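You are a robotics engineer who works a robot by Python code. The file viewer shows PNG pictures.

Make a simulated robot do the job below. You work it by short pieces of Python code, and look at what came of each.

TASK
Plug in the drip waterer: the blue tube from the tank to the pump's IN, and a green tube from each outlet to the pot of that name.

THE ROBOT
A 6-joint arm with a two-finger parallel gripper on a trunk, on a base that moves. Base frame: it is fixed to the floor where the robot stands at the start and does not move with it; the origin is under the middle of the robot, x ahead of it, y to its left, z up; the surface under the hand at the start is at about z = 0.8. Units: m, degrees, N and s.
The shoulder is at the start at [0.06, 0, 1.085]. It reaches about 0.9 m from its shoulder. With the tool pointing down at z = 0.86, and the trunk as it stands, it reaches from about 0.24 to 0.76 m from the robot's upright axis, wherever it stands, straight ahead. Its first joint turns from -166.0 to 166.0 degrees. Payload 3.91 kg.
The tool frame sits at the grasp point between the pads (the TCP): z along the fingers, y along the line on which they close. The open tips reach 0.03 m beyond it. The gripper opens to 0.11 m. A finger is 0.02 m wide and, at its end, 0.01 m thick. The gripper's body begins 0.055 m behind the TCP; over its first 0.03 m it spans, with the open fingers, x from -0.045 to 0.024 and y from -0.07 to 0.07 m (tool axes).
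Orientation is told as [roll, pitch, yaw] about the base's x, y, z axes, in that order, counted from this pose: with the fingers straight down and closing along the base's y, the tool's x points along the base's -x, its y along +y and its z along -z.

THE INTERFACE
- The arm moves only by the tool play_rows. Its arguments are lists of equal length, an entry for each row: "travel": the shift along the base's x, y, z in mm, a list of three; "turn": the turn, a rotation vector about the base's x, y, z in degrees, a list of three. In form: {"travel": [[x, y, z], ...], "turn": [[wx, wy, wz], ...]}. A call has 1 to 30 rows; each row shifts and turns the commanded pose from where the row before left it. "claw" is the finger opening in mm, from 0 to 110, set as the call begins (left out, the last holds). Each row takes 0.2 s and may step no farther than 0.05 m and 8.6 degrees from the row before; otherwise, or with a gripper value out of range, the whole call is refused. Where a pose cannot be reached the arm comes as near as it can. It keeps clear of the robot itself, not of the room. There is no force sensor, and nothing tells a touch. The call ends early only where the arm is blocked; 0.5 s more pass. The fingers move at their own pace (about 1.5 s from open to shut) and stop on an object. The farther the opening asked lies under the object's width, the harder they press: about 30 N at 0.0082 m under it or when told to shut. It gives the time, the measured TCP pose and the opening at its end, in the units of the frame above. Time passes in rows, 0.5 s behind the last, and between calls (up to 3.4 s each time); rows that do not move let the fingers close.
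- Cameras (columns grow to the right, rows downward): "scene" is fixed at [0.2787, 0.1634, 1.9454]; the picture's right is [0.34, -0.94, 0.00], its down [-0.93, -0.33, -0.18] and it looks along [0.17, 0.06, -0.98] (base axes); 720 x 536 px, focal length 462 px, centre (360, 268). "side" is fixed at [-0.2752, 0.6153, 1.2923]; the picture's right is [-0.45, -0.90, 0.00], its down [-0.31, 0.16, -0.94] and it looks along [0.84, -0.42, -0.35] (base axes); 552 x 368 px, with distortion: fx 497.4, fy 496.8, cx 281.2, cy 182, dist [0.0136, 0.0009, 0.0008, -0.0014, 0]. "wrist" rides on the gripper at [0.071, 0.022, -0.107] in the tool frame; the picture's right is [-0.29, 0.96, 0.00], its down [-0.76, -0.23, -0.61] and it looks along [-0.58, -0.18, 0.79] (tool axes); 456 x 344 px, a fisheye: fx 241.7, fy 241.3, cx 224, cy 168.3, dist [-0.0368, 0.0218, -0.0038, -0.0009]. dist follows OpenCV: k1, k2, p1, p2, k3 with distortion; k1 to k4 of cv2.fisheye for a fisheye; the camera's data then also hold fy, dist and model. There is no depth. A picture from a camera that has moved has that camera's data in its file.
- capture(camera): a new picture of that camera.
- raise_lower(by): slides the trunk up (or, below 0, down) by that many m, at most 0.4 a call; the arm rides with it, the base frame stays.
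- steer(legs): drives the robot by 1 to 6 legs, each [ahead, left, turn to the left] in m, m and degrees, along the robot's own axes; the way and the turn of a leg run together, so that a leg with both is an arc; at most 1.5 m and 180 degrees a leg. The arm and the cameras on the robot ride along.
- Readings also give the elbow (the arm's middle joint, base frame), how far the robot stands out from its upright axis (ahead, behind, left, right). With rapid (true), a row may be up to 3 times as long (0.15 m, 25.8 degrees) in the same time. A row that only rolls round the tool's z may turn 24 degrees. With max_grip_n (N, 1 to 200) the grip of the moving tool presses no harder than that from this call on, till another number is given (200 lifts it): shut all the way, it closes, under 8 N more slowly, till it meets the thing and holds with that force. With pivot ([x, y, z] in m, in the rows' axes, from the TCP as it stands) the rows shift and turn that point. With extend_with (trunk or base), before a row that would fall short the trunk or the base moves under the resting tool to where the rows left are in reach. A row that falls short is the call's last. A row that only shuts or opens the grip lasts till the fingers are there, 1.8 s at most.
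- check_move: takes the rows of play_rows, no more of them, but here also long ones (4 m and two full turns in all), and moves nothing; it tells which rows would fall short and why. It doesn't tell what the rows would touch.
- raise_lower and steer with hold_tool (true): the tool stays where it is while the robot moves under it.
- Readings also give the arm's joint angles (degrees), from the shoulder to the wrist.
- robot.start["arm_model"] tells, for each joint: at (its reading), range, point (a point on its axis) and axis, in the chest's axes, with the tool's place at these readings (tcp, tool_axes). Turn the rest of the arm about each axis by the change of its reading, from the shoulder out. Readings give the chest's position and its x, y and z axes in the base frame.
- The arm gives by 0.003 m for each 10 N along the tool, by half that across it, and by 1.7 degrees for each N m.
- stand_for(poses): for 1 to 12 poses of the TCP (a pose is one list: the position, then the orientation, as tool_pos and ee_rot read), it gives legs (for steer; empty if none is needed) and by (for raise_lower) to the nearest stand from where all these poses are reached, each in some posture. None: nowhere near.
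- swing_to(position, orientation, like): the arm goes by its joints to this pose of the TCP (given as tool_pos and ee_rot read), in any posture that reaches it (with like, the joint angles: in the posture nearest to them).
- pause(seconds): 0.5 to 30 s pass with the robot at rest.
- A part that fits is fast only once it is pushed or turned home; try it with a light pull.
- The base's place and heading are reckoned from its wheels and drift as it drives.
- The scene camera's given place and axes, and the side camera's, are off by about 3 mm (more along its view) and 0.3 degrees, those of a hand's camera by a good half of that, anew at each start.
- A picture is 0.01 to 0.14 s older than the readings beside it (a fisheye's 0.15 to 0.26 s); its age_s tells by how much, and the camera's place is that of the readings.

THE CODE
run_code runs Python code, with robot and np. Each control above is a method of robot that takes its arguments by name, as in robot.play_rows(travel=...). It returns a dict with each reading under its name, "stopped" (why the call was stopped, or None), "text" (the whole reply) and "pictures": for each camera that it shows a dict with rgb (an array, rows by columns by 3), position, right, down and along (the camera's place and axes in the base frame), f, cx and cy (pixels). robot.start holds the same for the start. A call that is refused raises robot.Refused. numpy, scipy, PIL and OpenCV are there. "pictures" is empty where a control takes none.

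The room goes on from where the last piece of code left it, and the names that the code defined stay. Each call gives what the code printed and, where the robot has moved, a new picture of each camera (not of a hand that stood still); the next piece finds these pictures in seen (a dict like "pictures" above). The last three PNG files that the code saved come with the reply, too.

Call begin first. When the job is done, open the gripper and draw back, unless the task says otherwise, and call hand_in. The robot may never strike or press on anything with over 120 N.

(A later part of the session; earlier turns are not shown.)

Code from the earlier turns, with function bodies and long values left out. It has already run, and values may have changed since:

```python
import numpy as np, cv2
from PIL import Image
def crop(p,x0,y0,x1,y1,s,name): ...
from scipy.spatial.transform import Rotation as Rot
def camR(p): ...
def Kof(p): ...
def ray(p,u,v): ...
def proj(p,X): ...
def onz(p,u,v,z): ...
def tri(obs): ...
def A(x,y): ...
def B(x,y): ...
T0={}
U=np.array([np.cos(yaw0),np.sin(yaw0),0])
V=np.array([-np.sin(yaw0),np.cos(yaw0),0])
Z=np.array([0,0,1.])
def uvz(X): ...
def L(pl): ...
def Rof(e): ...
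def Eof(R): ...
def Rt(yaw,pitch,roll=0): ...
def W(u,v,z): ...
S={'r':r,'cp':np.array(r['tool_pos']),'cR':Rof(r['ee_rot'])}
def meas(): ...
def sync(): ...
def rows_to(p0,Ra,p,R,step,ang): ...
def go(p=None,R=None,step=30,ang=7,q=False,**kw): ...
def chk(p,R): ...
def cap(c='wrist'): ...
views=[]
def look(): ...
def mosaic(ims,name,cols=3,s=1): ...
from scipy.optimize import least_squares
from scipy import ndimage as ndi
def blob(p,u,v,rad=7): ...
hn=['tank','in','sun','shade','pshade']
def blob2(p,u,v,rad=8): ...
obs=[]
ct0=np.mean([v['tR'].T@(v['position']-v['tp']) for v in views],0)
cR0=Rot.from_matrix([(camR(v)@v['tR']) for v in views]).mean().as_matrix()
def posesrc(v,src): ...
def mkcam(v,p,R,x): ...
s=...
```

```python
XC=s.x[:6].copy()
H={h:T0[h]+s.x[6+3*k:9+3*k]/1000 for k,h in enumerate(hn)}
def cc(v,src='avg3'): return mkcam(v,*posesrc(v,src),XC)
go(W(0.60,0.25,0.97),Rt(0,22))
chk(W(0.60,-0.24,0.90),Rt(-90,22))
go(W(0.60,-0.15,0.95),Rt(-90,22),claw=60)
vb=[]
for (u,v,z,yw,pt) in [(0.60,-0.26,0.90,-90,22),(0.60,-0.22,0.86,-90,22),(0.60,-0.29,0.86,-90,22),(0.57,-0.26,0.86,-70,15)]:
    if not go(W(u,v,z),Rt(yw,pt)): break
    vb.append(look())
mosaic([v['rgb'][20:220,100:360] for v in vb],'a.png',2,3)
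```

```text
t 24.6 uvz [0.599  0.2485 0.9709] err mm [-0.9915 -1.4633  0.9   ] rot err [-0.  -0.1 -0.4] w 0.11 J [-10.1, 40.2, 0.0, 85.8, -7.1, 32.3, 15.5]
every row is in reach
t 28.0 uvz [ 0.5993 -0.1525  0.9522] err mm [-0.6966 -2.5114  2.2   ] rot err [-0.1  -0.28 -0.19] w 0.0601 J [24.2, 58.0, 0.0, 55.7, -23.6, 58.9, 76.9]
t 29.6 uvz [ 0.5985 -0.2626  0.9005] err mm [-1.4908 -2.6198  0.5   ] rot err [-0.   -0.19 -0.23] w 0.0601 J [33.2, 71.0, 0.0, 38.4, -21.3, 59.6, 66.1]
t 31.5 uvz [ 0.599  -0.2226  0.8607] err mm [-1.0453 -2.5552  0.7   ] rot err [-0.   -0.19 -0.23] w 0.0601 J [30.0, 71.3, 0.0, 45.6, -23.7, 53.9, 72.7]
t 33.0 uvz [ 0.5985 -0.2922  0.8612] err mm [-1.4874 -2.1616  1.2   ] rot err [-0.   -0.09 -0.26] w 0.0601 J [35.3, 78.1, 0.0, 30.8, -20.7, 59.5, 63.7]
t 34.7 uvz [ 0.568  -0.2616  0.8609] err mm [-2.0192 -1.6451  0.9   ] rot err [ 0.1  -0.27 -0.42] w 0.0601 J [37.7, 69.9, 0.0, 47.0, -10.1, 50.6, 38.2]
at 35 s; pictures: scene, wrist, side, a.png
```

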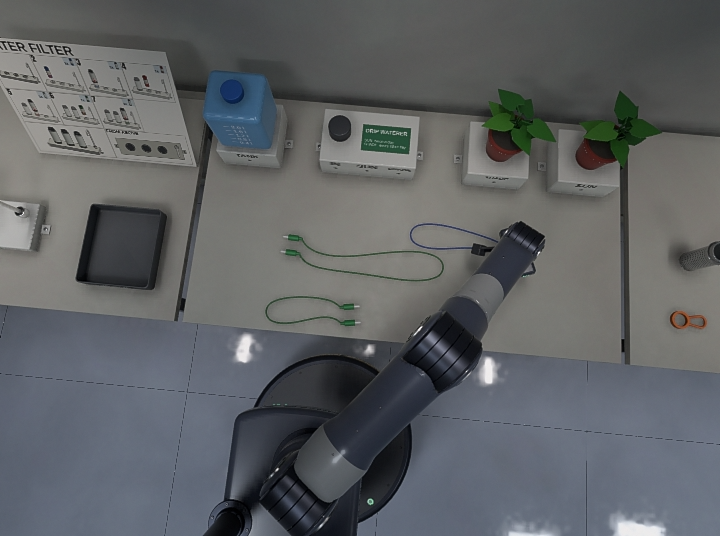

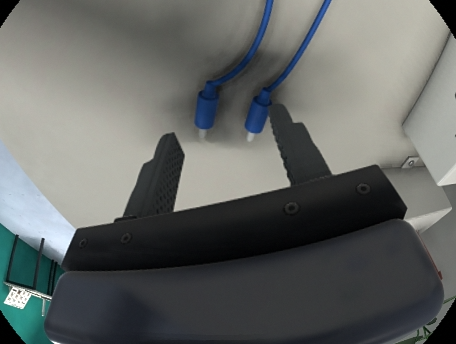

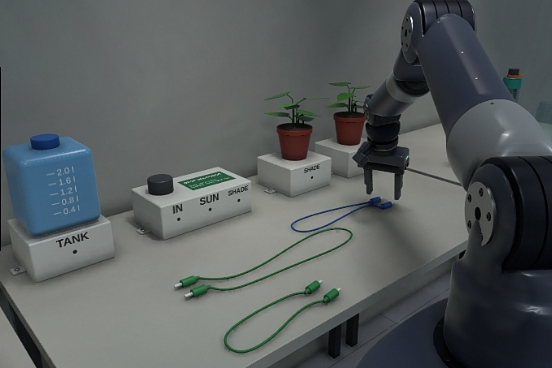

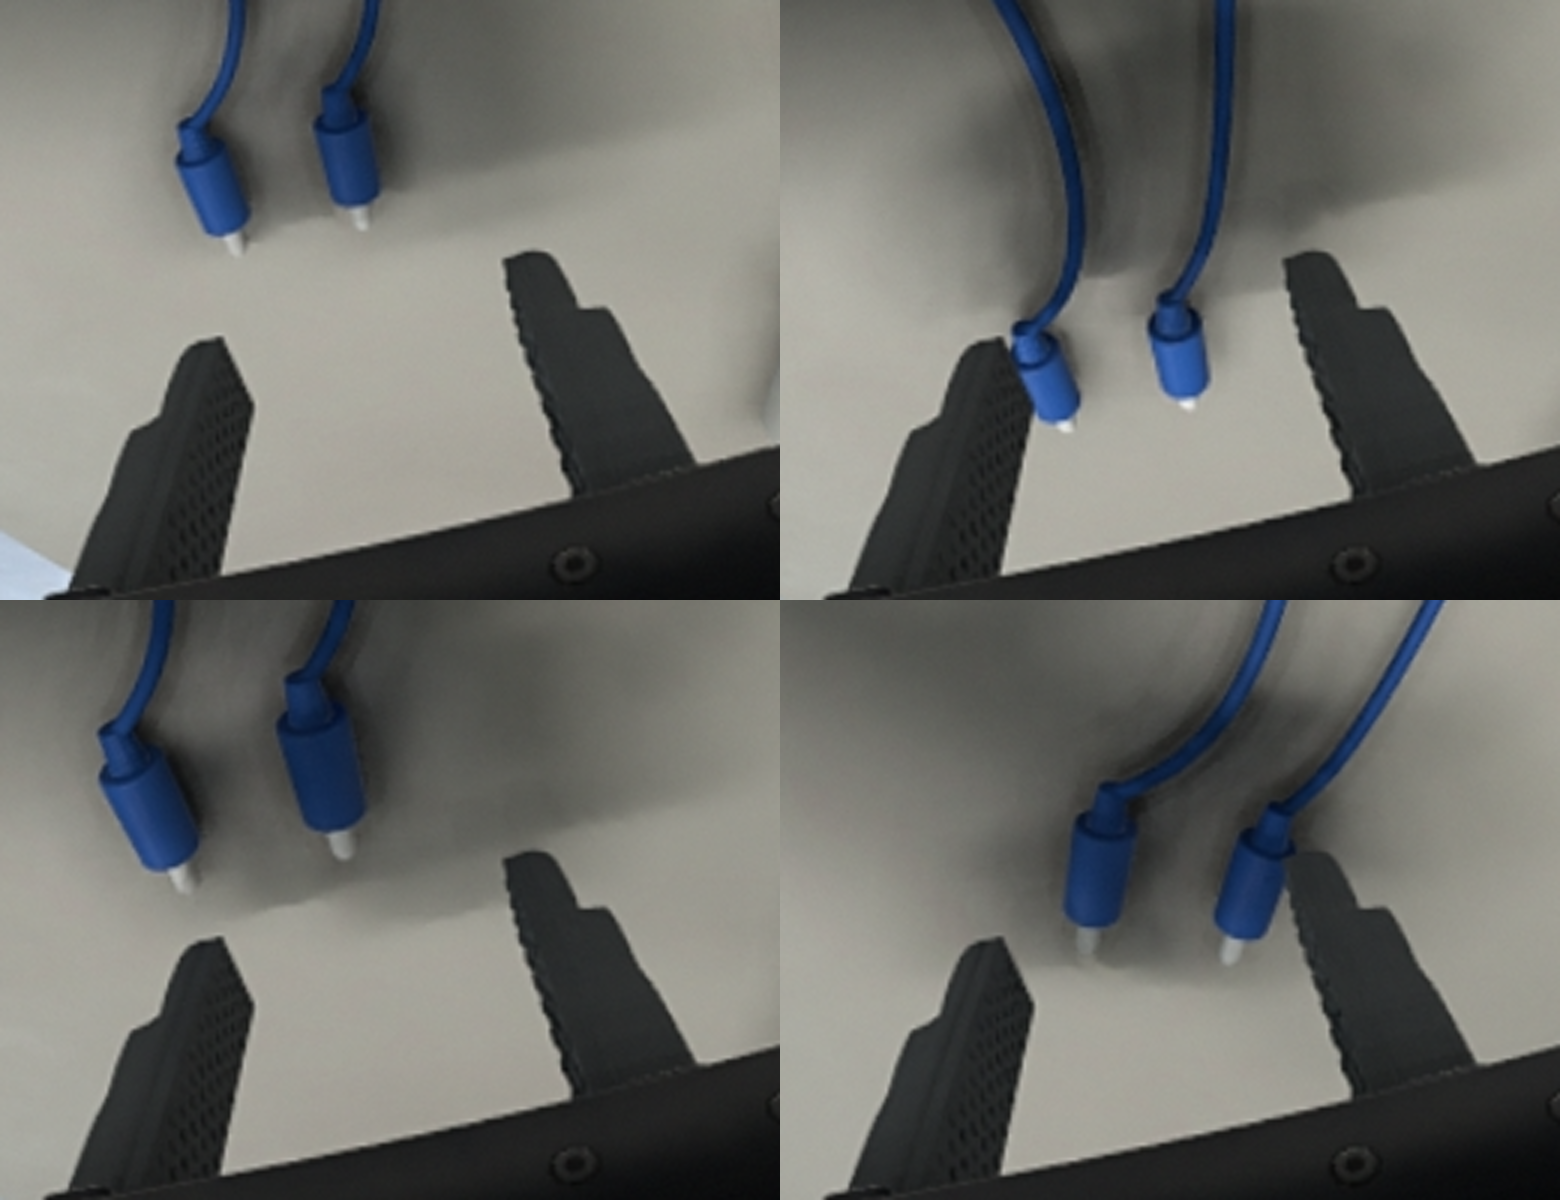

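```python
def M(k,x,y): return (cc(vb[k]),100+((x-780*(k%2))+.5)/3-.5,20+((y-600*(k//2))+.5)/3-.5)
for nm,pp in {'b1tip':[(363,228),(1188,408),(345,858),(1231,962)],'b2tip':[(239,253),(1067,430),(187,891),(1085,963)],'b1boot':[(337,91),(1171,298),(303,679),(1282,810)],'b2boot':[(190,124),(1025,327),(116,729),(1113,790)]}.items():
    X,e=tri([M(k,*q) for k,q in enumerate(pp)]);print(nm,uvz(X),e)
def axis(yw,el=0): 
    a=np.radians(yw);e=np.radians(el); return (np.cos(a)*U+np.sin(a)*V)*np.cos(e)+Z*np.sin(e)
def circ(C,a,r,n=48):
    e1=np.cross(a,Z);e1/=np.linalg.norm(e1);e2=np.cross(a,e1);t=np.linspace(0,2*np.pi,n,endpoint=False)
    return C+r*(np.outer(np.cos(t),e1)+np.outer(np.sin(t),e2))
def silh(c,F,a,r,Lb):
    # F: centre of the body's front face. returns 3D silhouette points and 3D outward normals
    o=np.array(c['position']); d=o-F; dp=d-(d@a)*a; D=np.linalg.norm(dp); e1=dp/D; e2=np.cross(a,e1)
    ph=np.arccos(r/D); Pn=[];Nn=[];tag=[]
    for sg in (1,-1):
        n=np.cos(ph)*e1+sg*np.sin(ph)*e2
        for t in np.linspace(0.1,0.9,9): Pn.append(F-a*Lb*t+r*n);Nn.append(a);tag.append('s')
    # front end
    front_vis=(d@a>0)
    for t in np.linspace(-1.2,1.2,11):
        n=(np.cos(t)*e1+np.sin(t)*e2)*(-1 if front_vis else 1)
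        Pn.append(F+r*n);Nn.append(np.cross(a,n));tag.append('f')
    rear_vis=((o-(F-a*Lb))@a<0)
    for t in [-1.3,-1.15,-1.0,-0.85,0.85,1.0,1.15,1.3]:
        n=(np.cos(t)*e1+np.sin(t)*e2)*(-1 if rear_vis else 1)
        Pn.append(F-a*Lb+r*n);Nn.append(np.cross(a,n));tag.append('r')
    return np.array(Pn),np.array(Nn),np.array(tag)
def sil2d(c,F,a,r,Lb):
    Pn,Tn,tag=silh(c,F,a,r,Lb); q=proj(c,Pn); t=proj(c,Pn+Tn*1e-4)-q; t/=np.linalg.norm(t,axis=1)[:,None]
    n=np.c_[t[:,1],-t[:,0]]; ctr=proj(c,F-a*Lb/2); n*=np.sign(((q-ctr)*n).sum(1))[:,None]
    return q,n,tag
def edges(c,q,n,rng):
    im=c['rgb'].astype(float); ts=np.arange(-rng-1,rng+1.01,0.25); out=[]
    xs=q[:,None,0]+n[:,None,0]*ts; ys=q[:,None,1]+n[:,None,1]*ts
    pr=np.stack([ndi.map_coordinates(im[...,k],[ys,xs],order=1,mode='nearest') for k in range(3)],-1)
    R=pr[...,0]; sat=(pr.max(-1)-pr.min(-1))/(pr.max(-1)+10)
    g=R[:,8:]-R[:,:-8]; gs=sat[:,:-8]-sat[:,8:]; tt=ts[4:-4]; res=np.zeros(len(q));ok=np.zeros(len(q),bool)
    for i in range(len(q)):
        sc_=np.clip(g[i],0,None)*np.clip(gs[i],0,None); j=sc_.argmax()
        if g[i,j]<18 or gs[i,j]<0.12: continue
        w=np.clip(g[i]-0.5*g[i,j],0,None)*(abs(tt-tt[j])<1.6); res[i]=(w*tt).sum()/w.sum(); ok[i]=True
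    return q+n*res[:,None],ok
PL={'r':0.008,'Lb':0.028,'Lp':0.013,'rp':0.003}
def fitplug(cams,F,yw,free=('z','r','Lb'),el=0,rngs=(6,4,2.5,2),show=None):
    x0=np.r_[uvz(F)*1000,yw,el,PL['r']*1000,PL['Lb']*1000]; idx=[0,1,3]+[i for k,i in (('z',2),('el',4),('r',5),('Lb',6)) if k in free]
    def un(y):
        x=x0.copy();x[idx]=y;return W(*x[:3]/1000),axis(x[3],x[4]),x[5]/1000,x[6]/1000
    for rng in rngs:
        E=[]
        for c in cams:
            q,n,tag=sil2d(c,*un(x0[idx])); e,ok=edges(c,q,n,rng); E.append((e,n,ok))
        def f(y): return np.concatenate([((sil2d(c,*un(y))[0]-e)*n).sum(1)[ok] for c,(e,n,ok) in zip(cams,E)])
        s=least_squares(f,x0[idx],loss='soft_l1',f_scale=0.4,diff_step=None); x0[idx]=s.x
    print('plug u,v,z,yaw,el,r,Lb',np.round(x0,2),'n',len(s.fun),'med',np.round(np.median(abs(s.fun)),2))
    F,a,r,Lb=un(x0[idx])
    if show: mosaic([draw(c,F,a,r,Lb,E[i][0][E[i][2]]) for i,c in enumerate(cams)],show,min(len(cams),3))
    return F,x0[3],x0
def draw(c,F,a,r=None,Lb=None,pts=None,s=7,h=36,extra=None):
    r=r or PL['r'];Lb=Lb or PL['Lb']
    ctr=np.round(proj(c,F-a*0.005)).astype(int); im=np.array(Image.fromarray(c['rgb']).crop((ctr[0]-h,ctr[1]-h,ctr[0]+h,ctr[1]+h)).resize((2*h*s,2*h*s),Image.BICUBIC))
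    def tp(q): return np.round((np.atleast_2d(q)-(ctr-h)+.5)*s-.5).astype(np.int32)
    for C,rr in ((F,r),(F-a*Lb,r),(F+a*PL['Lp'],PL['rp'])): cv2.polylines(im,[tp(proj(c,circ(C,a,rr)))],True,(255,255,0),1)
    if pts is not None:
        for q in tp(pts): cv2.circle(im,tuple(int(k) for k in q),2,(255,0,0),-1)
    if extra is not None:
        for e in extra: cv2.polylines(im,[tp(proj(c,e))],True,(255,0,255),1)
    return im
cams=[cc(v) for v in vb]
Xt,_=tri([M(k,*q) for k,q in enumerate([(363,228),(1188,408),(345,858),(1231,962)])])
F1,y1,x1=fitplug(cams,Xt-axis(-93)*0.013,-93,show='a.png')
Xt2,_=tri([M(k,*q) for k,q in enumerate([(239,253),(1067,430),(187,891),(1085,963)])])
F2,y2,x2=fitplug(cams,Xt2-axis(-93)*0.013,-93,show='b.png')
```

```text
b1tip [ 0.5975 -0.298   0.807 ] [array([0.1, 0.5]), array([0.6, 0.5]), array([-0.4, -1.6]), array([-0.4,  0.1])]
b2tip [ 0.5586 -0.295   0.8062] [array([0. , 1.8]), array([0.3, 0.8]), array([ 0.4, -0.2]), array([ 0. , -2.9])]
b1boot [ 0.6044 -0.2513  0.8034] [array([-0.2,  0.4]), array([0.1, 0.1]), array([ 0.2, -1.5]), array([-0.2,  0.7])]
b2boot [ 0.5652 -0.2468  0.8029] [array([0.3, 0.9]), array([-0.3, -0. ]), array([-0.2, -1.4]), array([0.1, 0.3])]
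plug u,v,z,yaw,el,r,Lb [ 599.19 -286.04  803.61  -97.45    0.      7.39   25.2 ] n 123 med 0.16
plug u,v,z,yaw,el,r,Lb [ 560.55 -281.03  803.87  -97.09    0.      7.47   24.99] n 111 med 0.3
at 35 s; pictures: a.png, b.png
```

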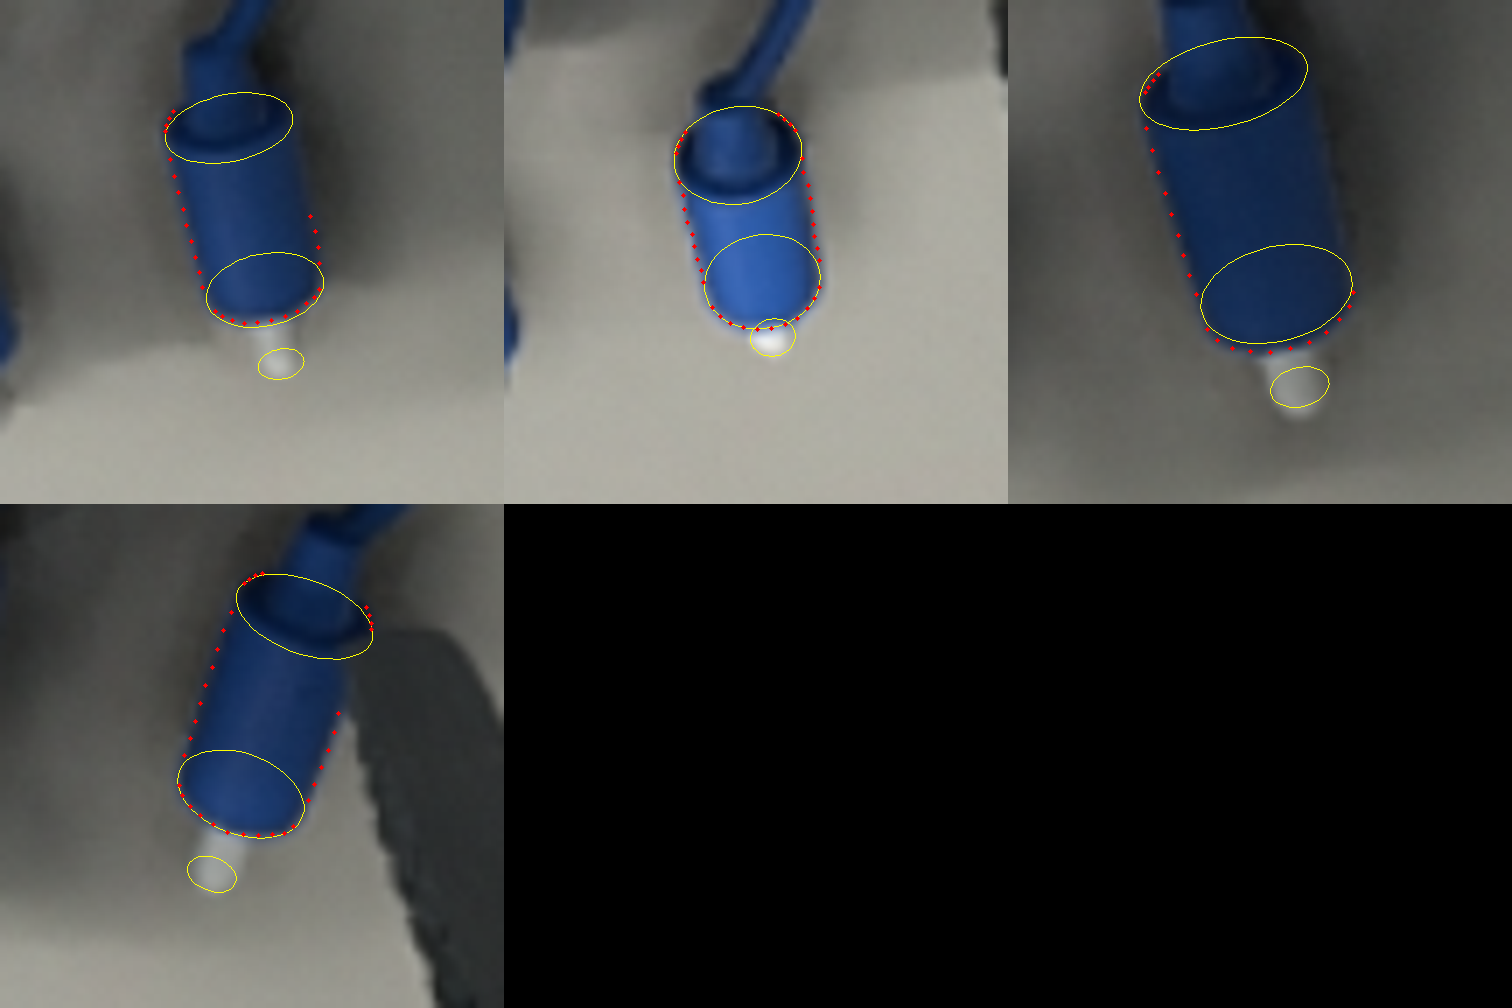

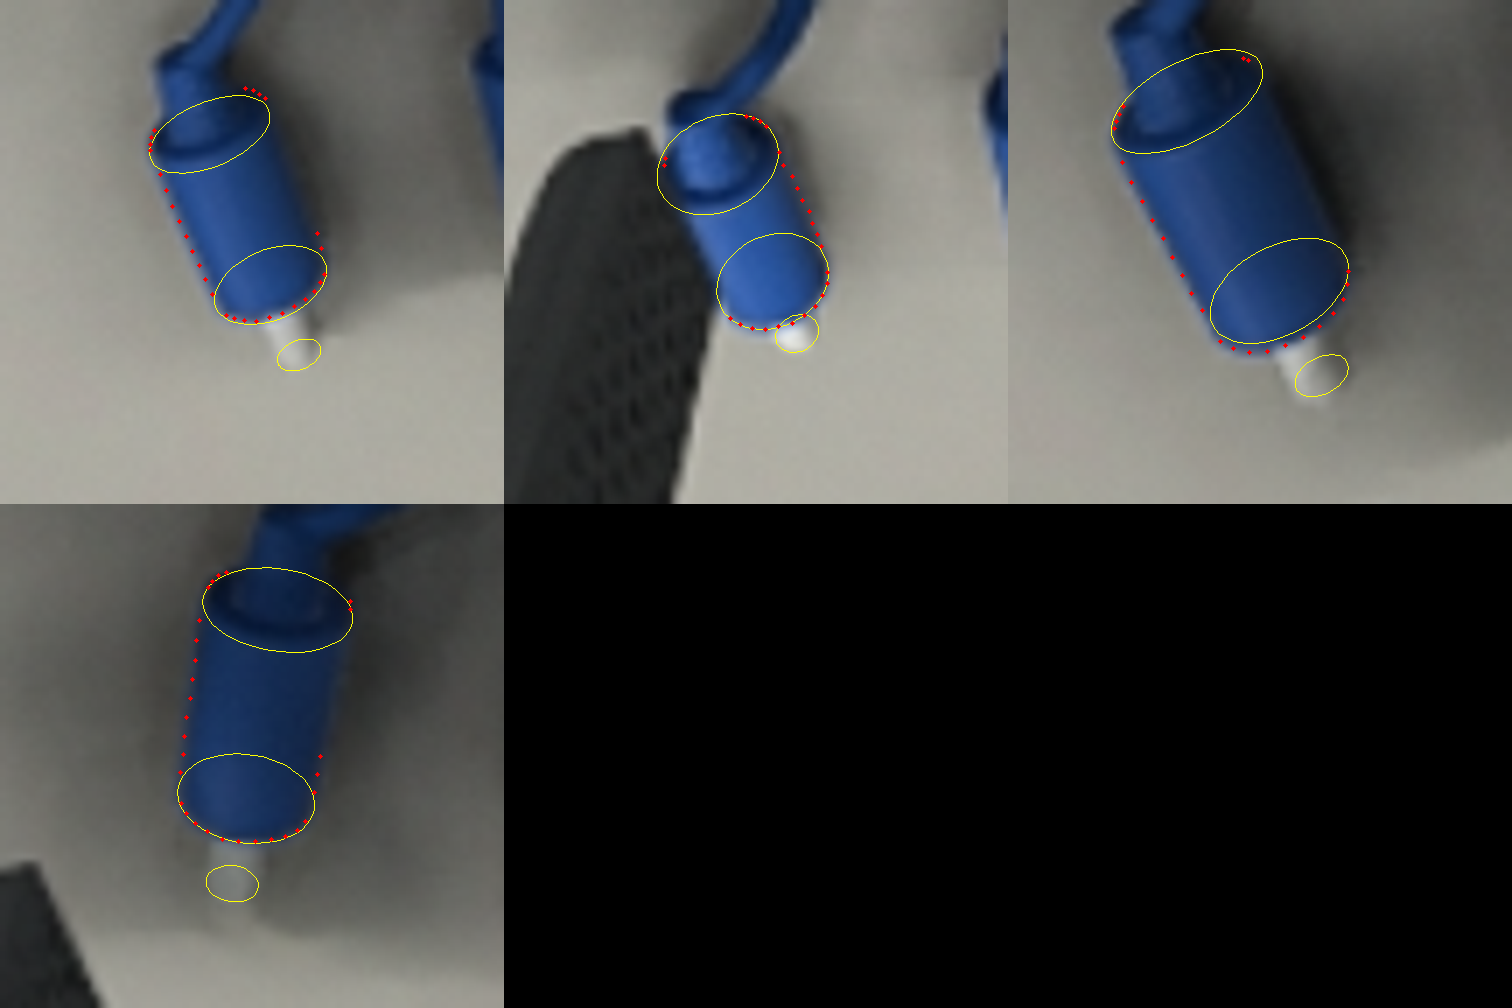

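```python
PL.update(r=0.0075,Lb=0.025,Lp=0.0135)
PIT=22
def grasp_pose(F,yw,back=0.0135,dz=-0.002):
    R=Rt(yw,PIT); tipc=F-axis(yw)*back+Z*dz
    return tipc-R[:,2]*0.03,R
ZP=0.8037
gp,gR=grasp_pose(F1,-97.7)
print(uvz(gp))
go(gp+Z*0.03,gR,claw=28)
S['r']=robot.pause(seconds=0.6)
v=look(); c=cc(v)
def fingers(v,w,src='avg3'):
    p,R=posesrc(v,src); out=[]
    for sg in (1,-1):
        y=sg*w/2
        out.append(np.array([p+R@np.array(k) for k in [(0.01,y,0.0),(0.01,y,0.03),(-0.01,y,0.03),(-0.01,y,0.0)]]))
        out.append(np.array([p+R@np.array(k) for k in [(0.01,y,0.03),(0.01,y+sg*0.01,0.03),(-0.01,y+sg*0.01,0.03),(-0.01,y,0.03)]]))
    return out
Fa,ya,xa=fitplug([c],F1,-97.5,free=())
Image.fromarray(draw(c,Fa,axis(ya),h=70,extra=fingers(v,S['r']['gripper_width']))).save('a.png')
v=vb[0];c=cc(v)
Image.fromarray(draw(c,posesrc(v,'avg3')[0]+v['cR'][:,2]*0.03,axis(ya),h=90,extra=fingers(v,0.06))).save('b.png')
```

```text
[ 0.6025 -0.2615  0.8294]
t 36.6 uvz [ 0.6013 -0.2634  0.8599] err mm [-1.2125 -1.9133  0.4775] rot err [-0.07  0.2   0.02] w 0.0279 J [32.6, 77.3, 0.0, 32.7, -22.7, 62.3, 74.4]
plug u,v,z,yaw,el,r,Lb [ 599.46 -286.93  803.61  -97.84    0.      7.5    25.  ] n 26 med 0.08
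at 38 s; pictures: scene, wrist, side, a.png, b.png
```

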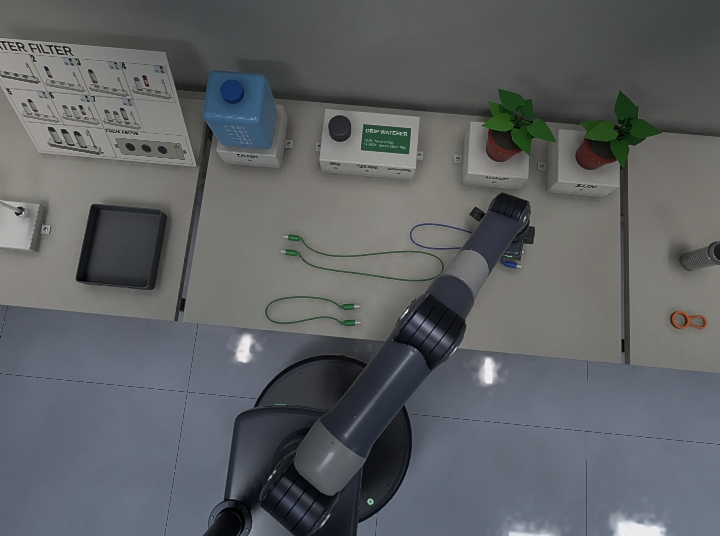

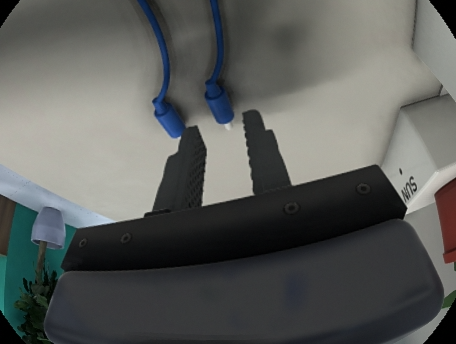

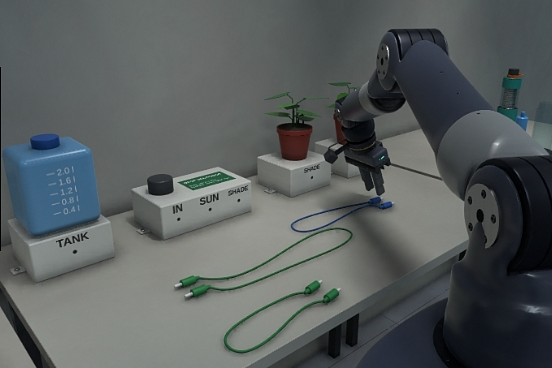

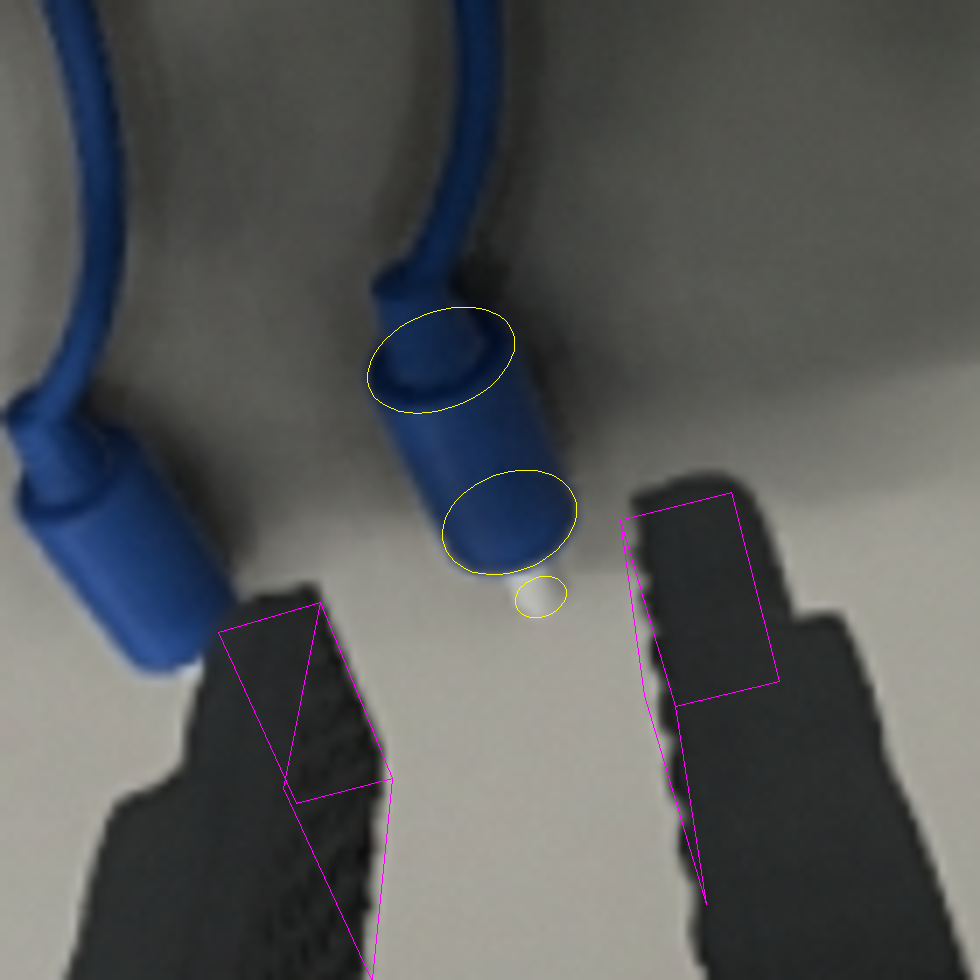

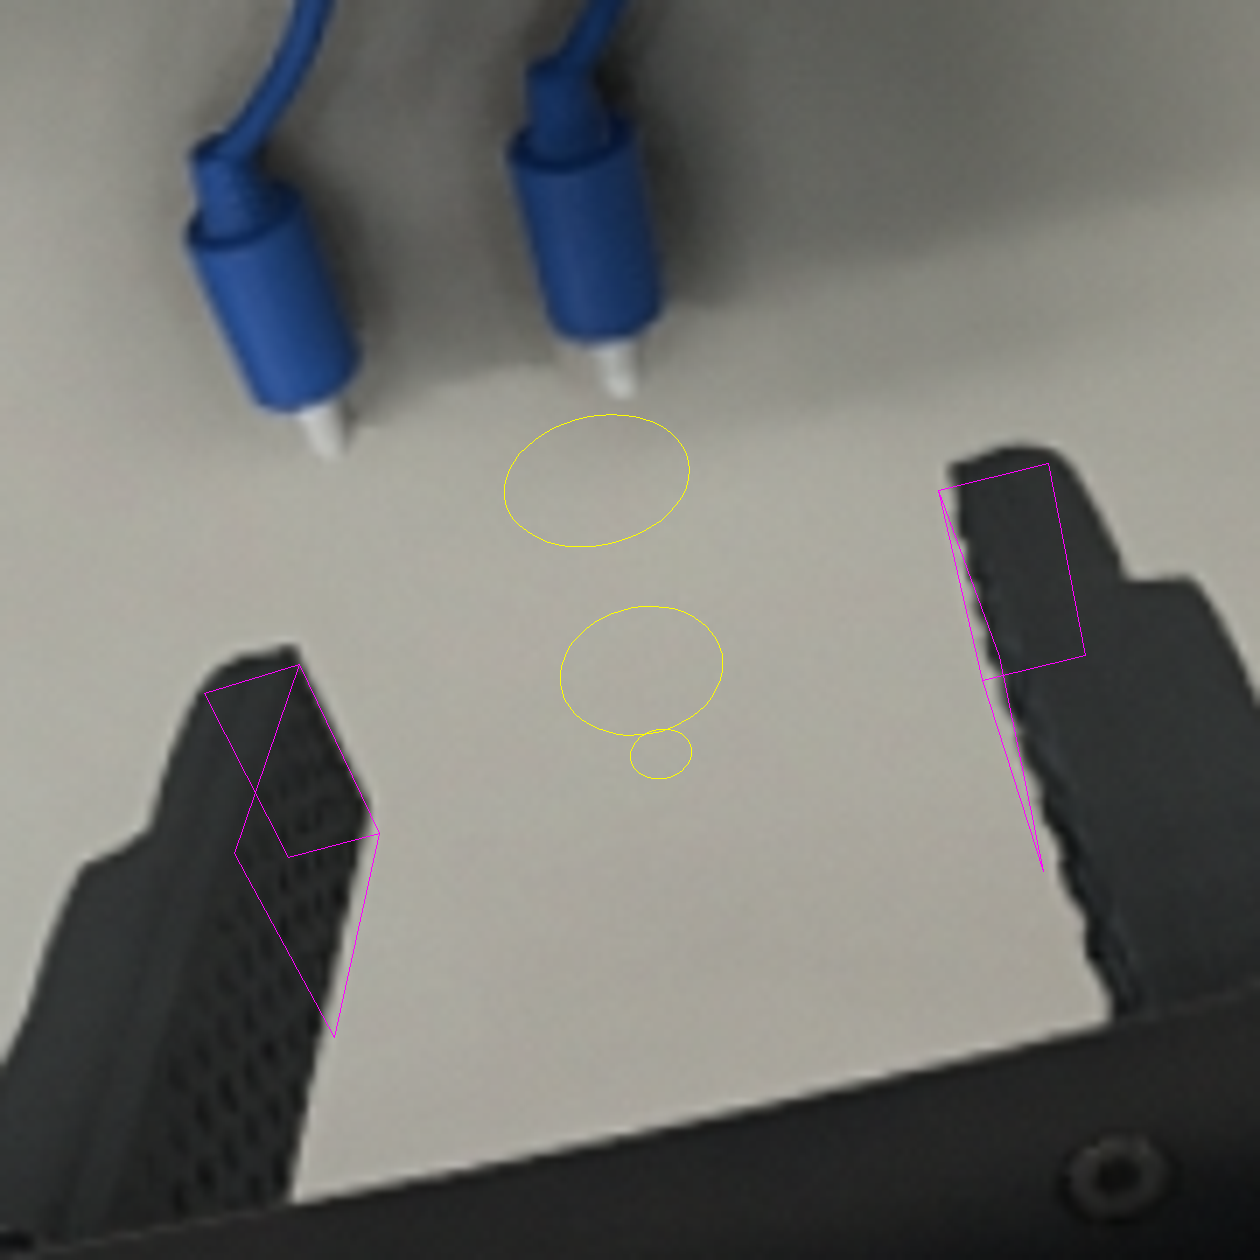

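```python
vh=look(); c=cc(vh)
ctrA=np.round(proj(c,Fa-axis(ya)*0.005)).astype(int)
c0=cc(vb[0]); ctrB=np.round(proj(c0,posesrc(vb[0],'avg3')[0]+vb[0]['cR'][:,2]*0.03-axis(ya)*0.005)).astype(int)
print(ctrA,ctrB)
def px(ctr,h,x,y,s=7): return np.array([(x+.5)/s-.5+ctr[0]-h,(y+.5)/s-.5+ctr[1]-h])
fo=[((0.01,-0.014,0.03),px(ctrA,70,316,584)),((-0.01,-0.014,0.03),px(ctrA,70,386,760)),((0.01,0.014,0.03),px(ctrA,70,631,497)),
((0.01,-0.03,0.03),px(ctrB,90,296,646)),((-0.01,-0.03,0.03),px(ctrB,90,371,806)),((0.01,0.03,0.03),px(ctrB,90,949,466)),
((0.01,-0.055,0.03),px((0,0),0,425,427,3)),((-0.01,-0.055,0.03),px((0,0),0,458,492,3)),((0.01,0.055,0.03),px((0,0),0,920,292,3))]
def f(x):
    res=[]
    cams=[mkcam(v,*posesrc(v,'avg3'),x) for v in views]
    for i,h,q in obs:
        k=hn.index(h); res+=list(proj(cams[i],T0[h]+x[6+3*k:9+3*k]/1000)-q)
    ci=mkcam(views[0],np.zeros(3),np.eye(3),x)
    for X,q in fo:
        X=np.array(X)+np.array([np.sign(X[0])*x[21],np.sign(X[1])*x[22],x[23]])/1000
        res+=list(proj(ci,X)-q)
    nom=np.array([0.071,0.022,-0.107])
    return np.r_[res,((ct0-nom)*1000+x[:3])/1.2*0.4,x[3:6]/0.17*0.4,x[6:21]*0.01,x[21:24]*0.5]
s=least_squares(f,np.zeros(24)); print('rms',np.sqrt(np.mean(s.fun[:2*len(obs)]**2)),s.x[:6],ct0+s.x[:3]/1000,s.x[21:],s.fun[2*len(obs):2*len(obs)+18])
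XC=s.x[:6].copy(); H={h:T0[h]+s.x[6+3*k:9+3*k]/1000 for k,h in enumerate(hn)}
for h in H: print(h,uvz(H[h]))
F1,y1,x1=fitplug([cc(v) for v in vb+[vh]],F1,-97.5)
F2,y2,x2=fitplug([cc(v) for v in vb+[vh]],F2,-97.5)
```

```text
[222 112] [222 130]
rms 0.41269186039367134 [ 0.0282  0.8217 -0.6333 -0.1059  0.1004  0.0039] [ 0.0706  0.0222 -0.1061] [-0.3561  0.8001 -0.5057] [-0.1948 -0.0165 -0.2074 -0.7552  0.277  -0.0789 -0.2497 -0.0364  0.0198  0.5017  0.0989  0.0242 -0.1487  0.1347  0.8657  0.1668 -0.5006  0.3378]
tank [0.7634 0.4102 0.8384]
in [0.7626 0.1899 0.839 ]
sun [0.7623 0.1102 0.8394]
shade [0.7623 0.0302 0.84  ]
pshade [ 0.7581 -0.2051  0.843 ]
plug u,v,z,yaw,el,r,Lb [ 598.56 -286.97  806.23  -97.38    0.      7.34   25.13] n 151 med 0.26
plug u,v,z,yaw,el,r,Lb [ 560.08 -281.8   806.57  -97.35    0.      7.36   24.93] n 135 med 0.24
at 38 s; pictures: scene, wrist, side
```

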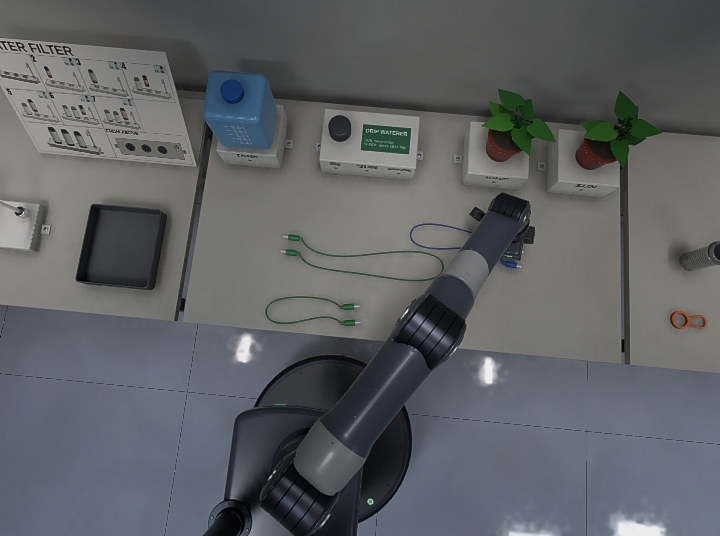

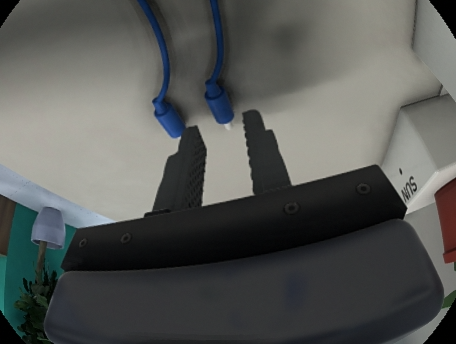

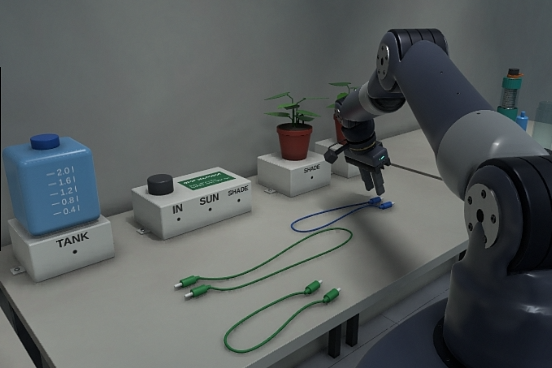

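```python
PL.update(r=0.0074,Lb=0.025)
ZP=0.8064
Fa,ya,xa=fitplug([cc(vh)],np.r_[F1[:2],ZP],-97.5,free=())
gp,gR=grasp_pose(Fa,-97.6,dz=-0.0023)
pa,Ra=posesrc(vh,'avg3')
go(S['cp']+(gp-pa),gR,step=10)
v=look(); c=cc(v)
Fb,yb,xb=fitplug([c],Fa,ya,free=())
p,R=posesrc(v,'avg3'); print('F in tool',R.T@(Fb-p)*1000,'tip z',(p+R[:,2]*0.03)[2])
Image.fromarray(draw(c,Fb,axis(yb),h=60,extra=fingers(v,S['r']['gripper_width']))).save('a.png')
```

```text
plug u,v,z,yaw,el,r,Lb [ 598.69 -287.32  806.4   -97.85    0.      7.4    25.  ] n 26 med 0.06
t 39.2 uvz [ 0.6007 -0.263   0.8313] err mm [-1.2032 -1.2105  0.3788] rot err [-0.07  0.2   0.02] w 0.0279 J [32.6, 80.1, 0.0, 32.0, -23.2, 60.3, 75.1]
plug u,v,z,yaw,el,r,Lb [ 597.96 -287.68  806.4   -98.27    0.      7.4    25.  ] n 30 med 0.15
F in tool [-14.0149  -0.2061  33.1463] tip z 0.8040509111834928
at 40 s; pictures: scene, wrist, side, a.png
```

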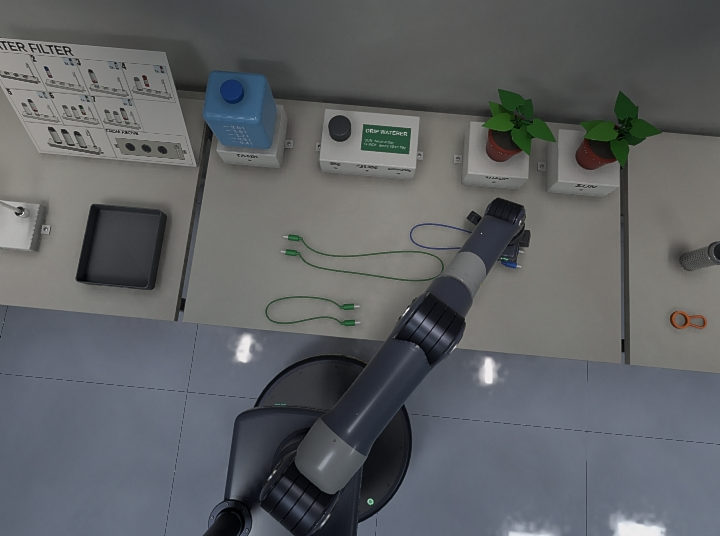

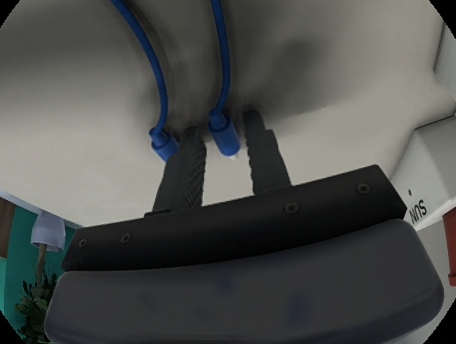

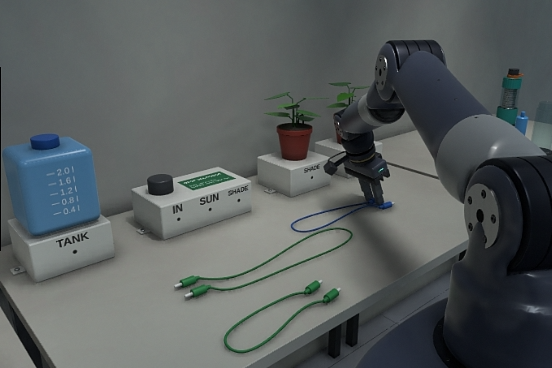

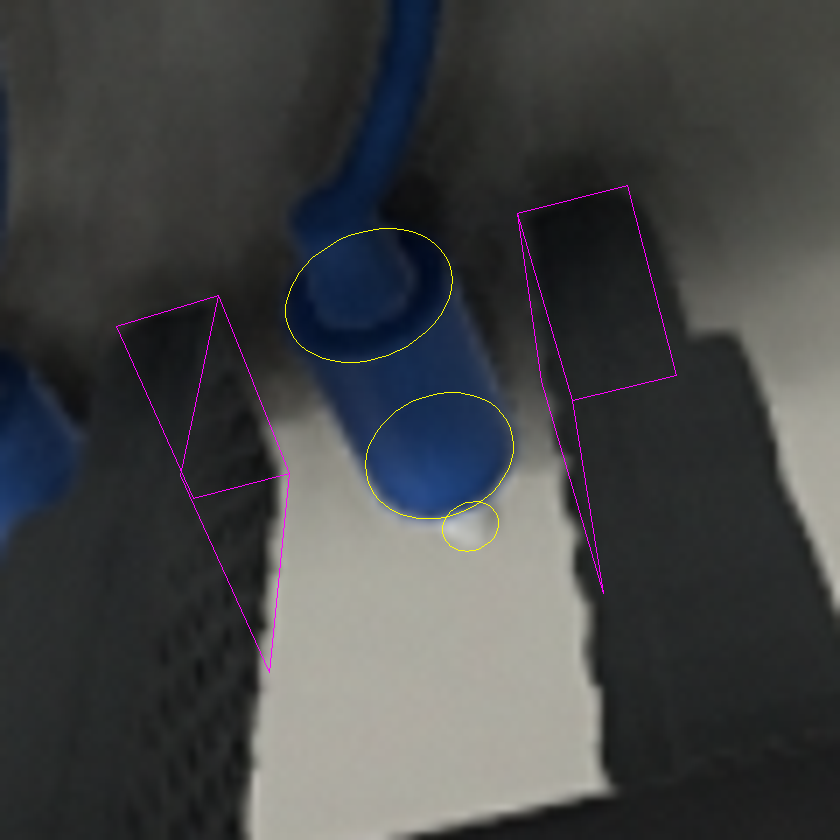

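```python
def claw(w,n=1,**kw):
    r=robot.play_rows(travel=[[0,0,0]]*n,turn=[[0,0,0]]*n,claw=w,**kw);S['r']=r;print('claw',r['gripper_width'],r['stopped'])
vpre=v
claw(0)
vg=look()
go(S['cp']+Z*0.04,step=10)
vl=look()
ims=[]
for v in (vg,vl):
    p,R=posesrc(v,'avg3'); c=cc(v)
    Fb,yb,xb=fitplug([c],p+R@np.array([-0.014,0,0.0331]),-97.7,free=(),rngs=(3,2))
    print('F in tool',R.T@(Fb-p)*1000)
    ims.append(draw(c,Fb,axis(yb),h=40,s=9))
mosaic(ims,'a.png',2)
```

```text
claw 0.0134 None
t 42.4 uvz [ 0.6027 -0.2634  0.8737] err mm [ 0.7581 -1.6144  2.7788] rot err [ 0.16 -0.3   0.01] w 0.0134 J [32.7, 75.9, 0.0, 33.4, -22.3, 62.5, 73.8]
plug u,v,z,yaw,el,r,Lb [ 597.56 -288.45  806.47  -91.95    0.      7.4    25.  ] n 7 med 0.08
F in tool [-14.4003  -0.3104  33.2601]
plug u,v,z,yaw,el,r,Lb [ 599.84 -286.93  846.82  -96.1     0.      7.4    25.  ] n 16 med 0.21
F in tool [-13.2467  -0.0779  32.7958]
at 43 s; pictures: scene, wrist, side, a.png
```

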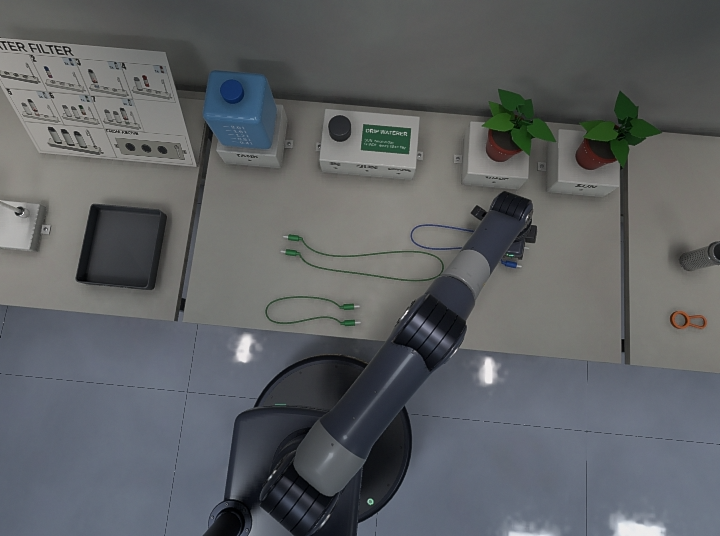

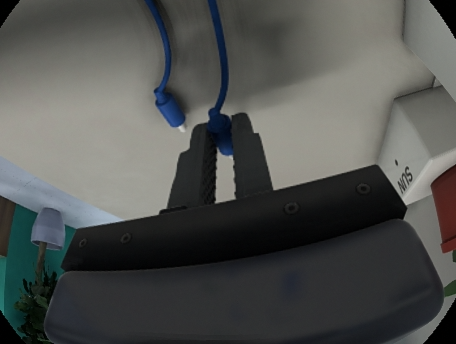

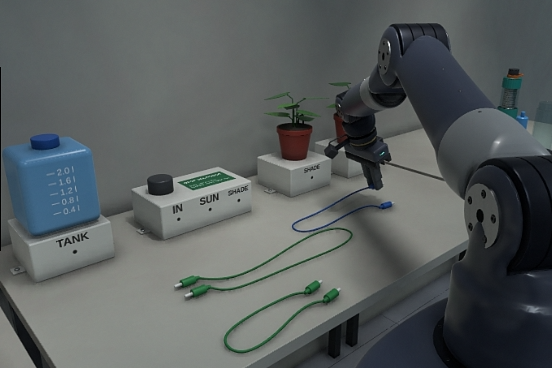

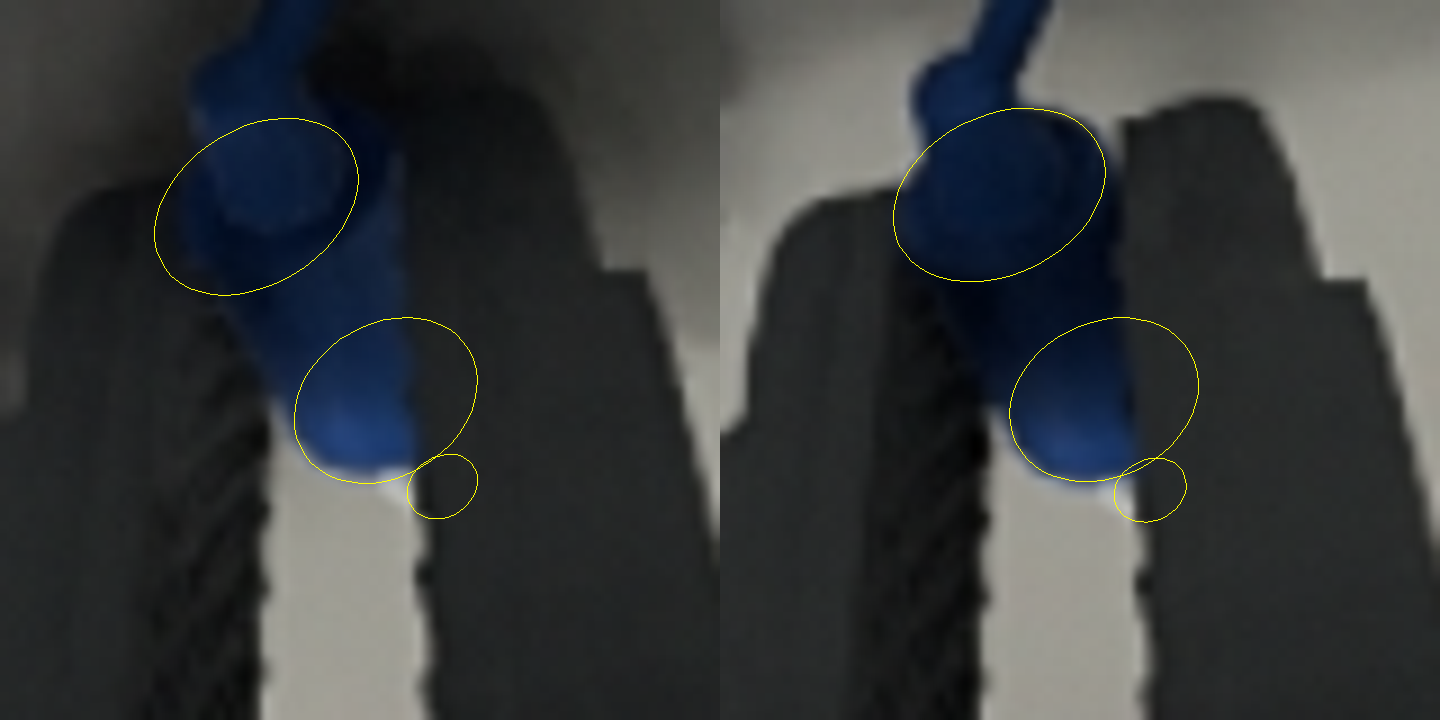

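```python
FT=np.array([-0.0140,0,0.0331])   # front face of the plug in the tool frame
RI=Rt(0,PIT)
def ins_pose(Hh,gap,dv=0,dz=0):   # gap: pin's end to the face
    return Hh+W(-gap-PL['Lp'],dv,dz)-RI@FT
go(W(0.63,-0.15,0.90),Rt(-60,PIT),step=20,ang=5)
go(W(0.67,0.05,0.90),Rt(-10,PIT),step=20,ang=5)
go(W(0.675,0.25,0.89),RI,step=20,ang=5)
sc1=cap('scene')
go(ins_pose(H['tank'],0.035,0.006,0.0),RI,step=15)
v=look()
mosaic([vpre['rgb'][90:190,185:285],vg['rgb'][90:190,185:285],vl['rgb'][90:190,185:285],v['rgb'][90:190,185:285]],'a.png',2,6)
```

```text
t 45.0 uvz [ 0.6298 -0.1517  0.9007] err mm [-0.2267 -1.7151  0.7   ] rot err [ 0.01 -0.21 -0.32] w 0.0134 J [25.4, 62.0, 0.0, 57.5, -17.9, 43.4, 46.1]
t 47.6 uvz [0.6689 0.0493 0.8999] err mm [-1.054 -0.721 -0.1  ] rot err [ 0.03  0.2  -0.  ] w 0.0134 J [11.1, 56.5, 0.0, 69.1, 0.9, 32.6, -1.7]
t 50.3 uvz [0.6754 0.2502 0.8911] err mm [0.3502 0.1745 1.1   ] rot err [ 0.19  0.1  -0.03] w 0.0134 J [-8.7, 57.4, 0.0, 69.2, -5.8, 31.7, 13.0]
t 53.8 uvz [0.6891 0.4133 0.8635] err mm [-0.3478 -2.8697 -0.3692] rot err [ 0.19  0.1  -0.03] w 0.0134 J [-24.1, 68.0, 0.0, 52.0, -13.3, 40.4, 32.7]
at 54 s; pictures: scene, wrist, side, a.png
```

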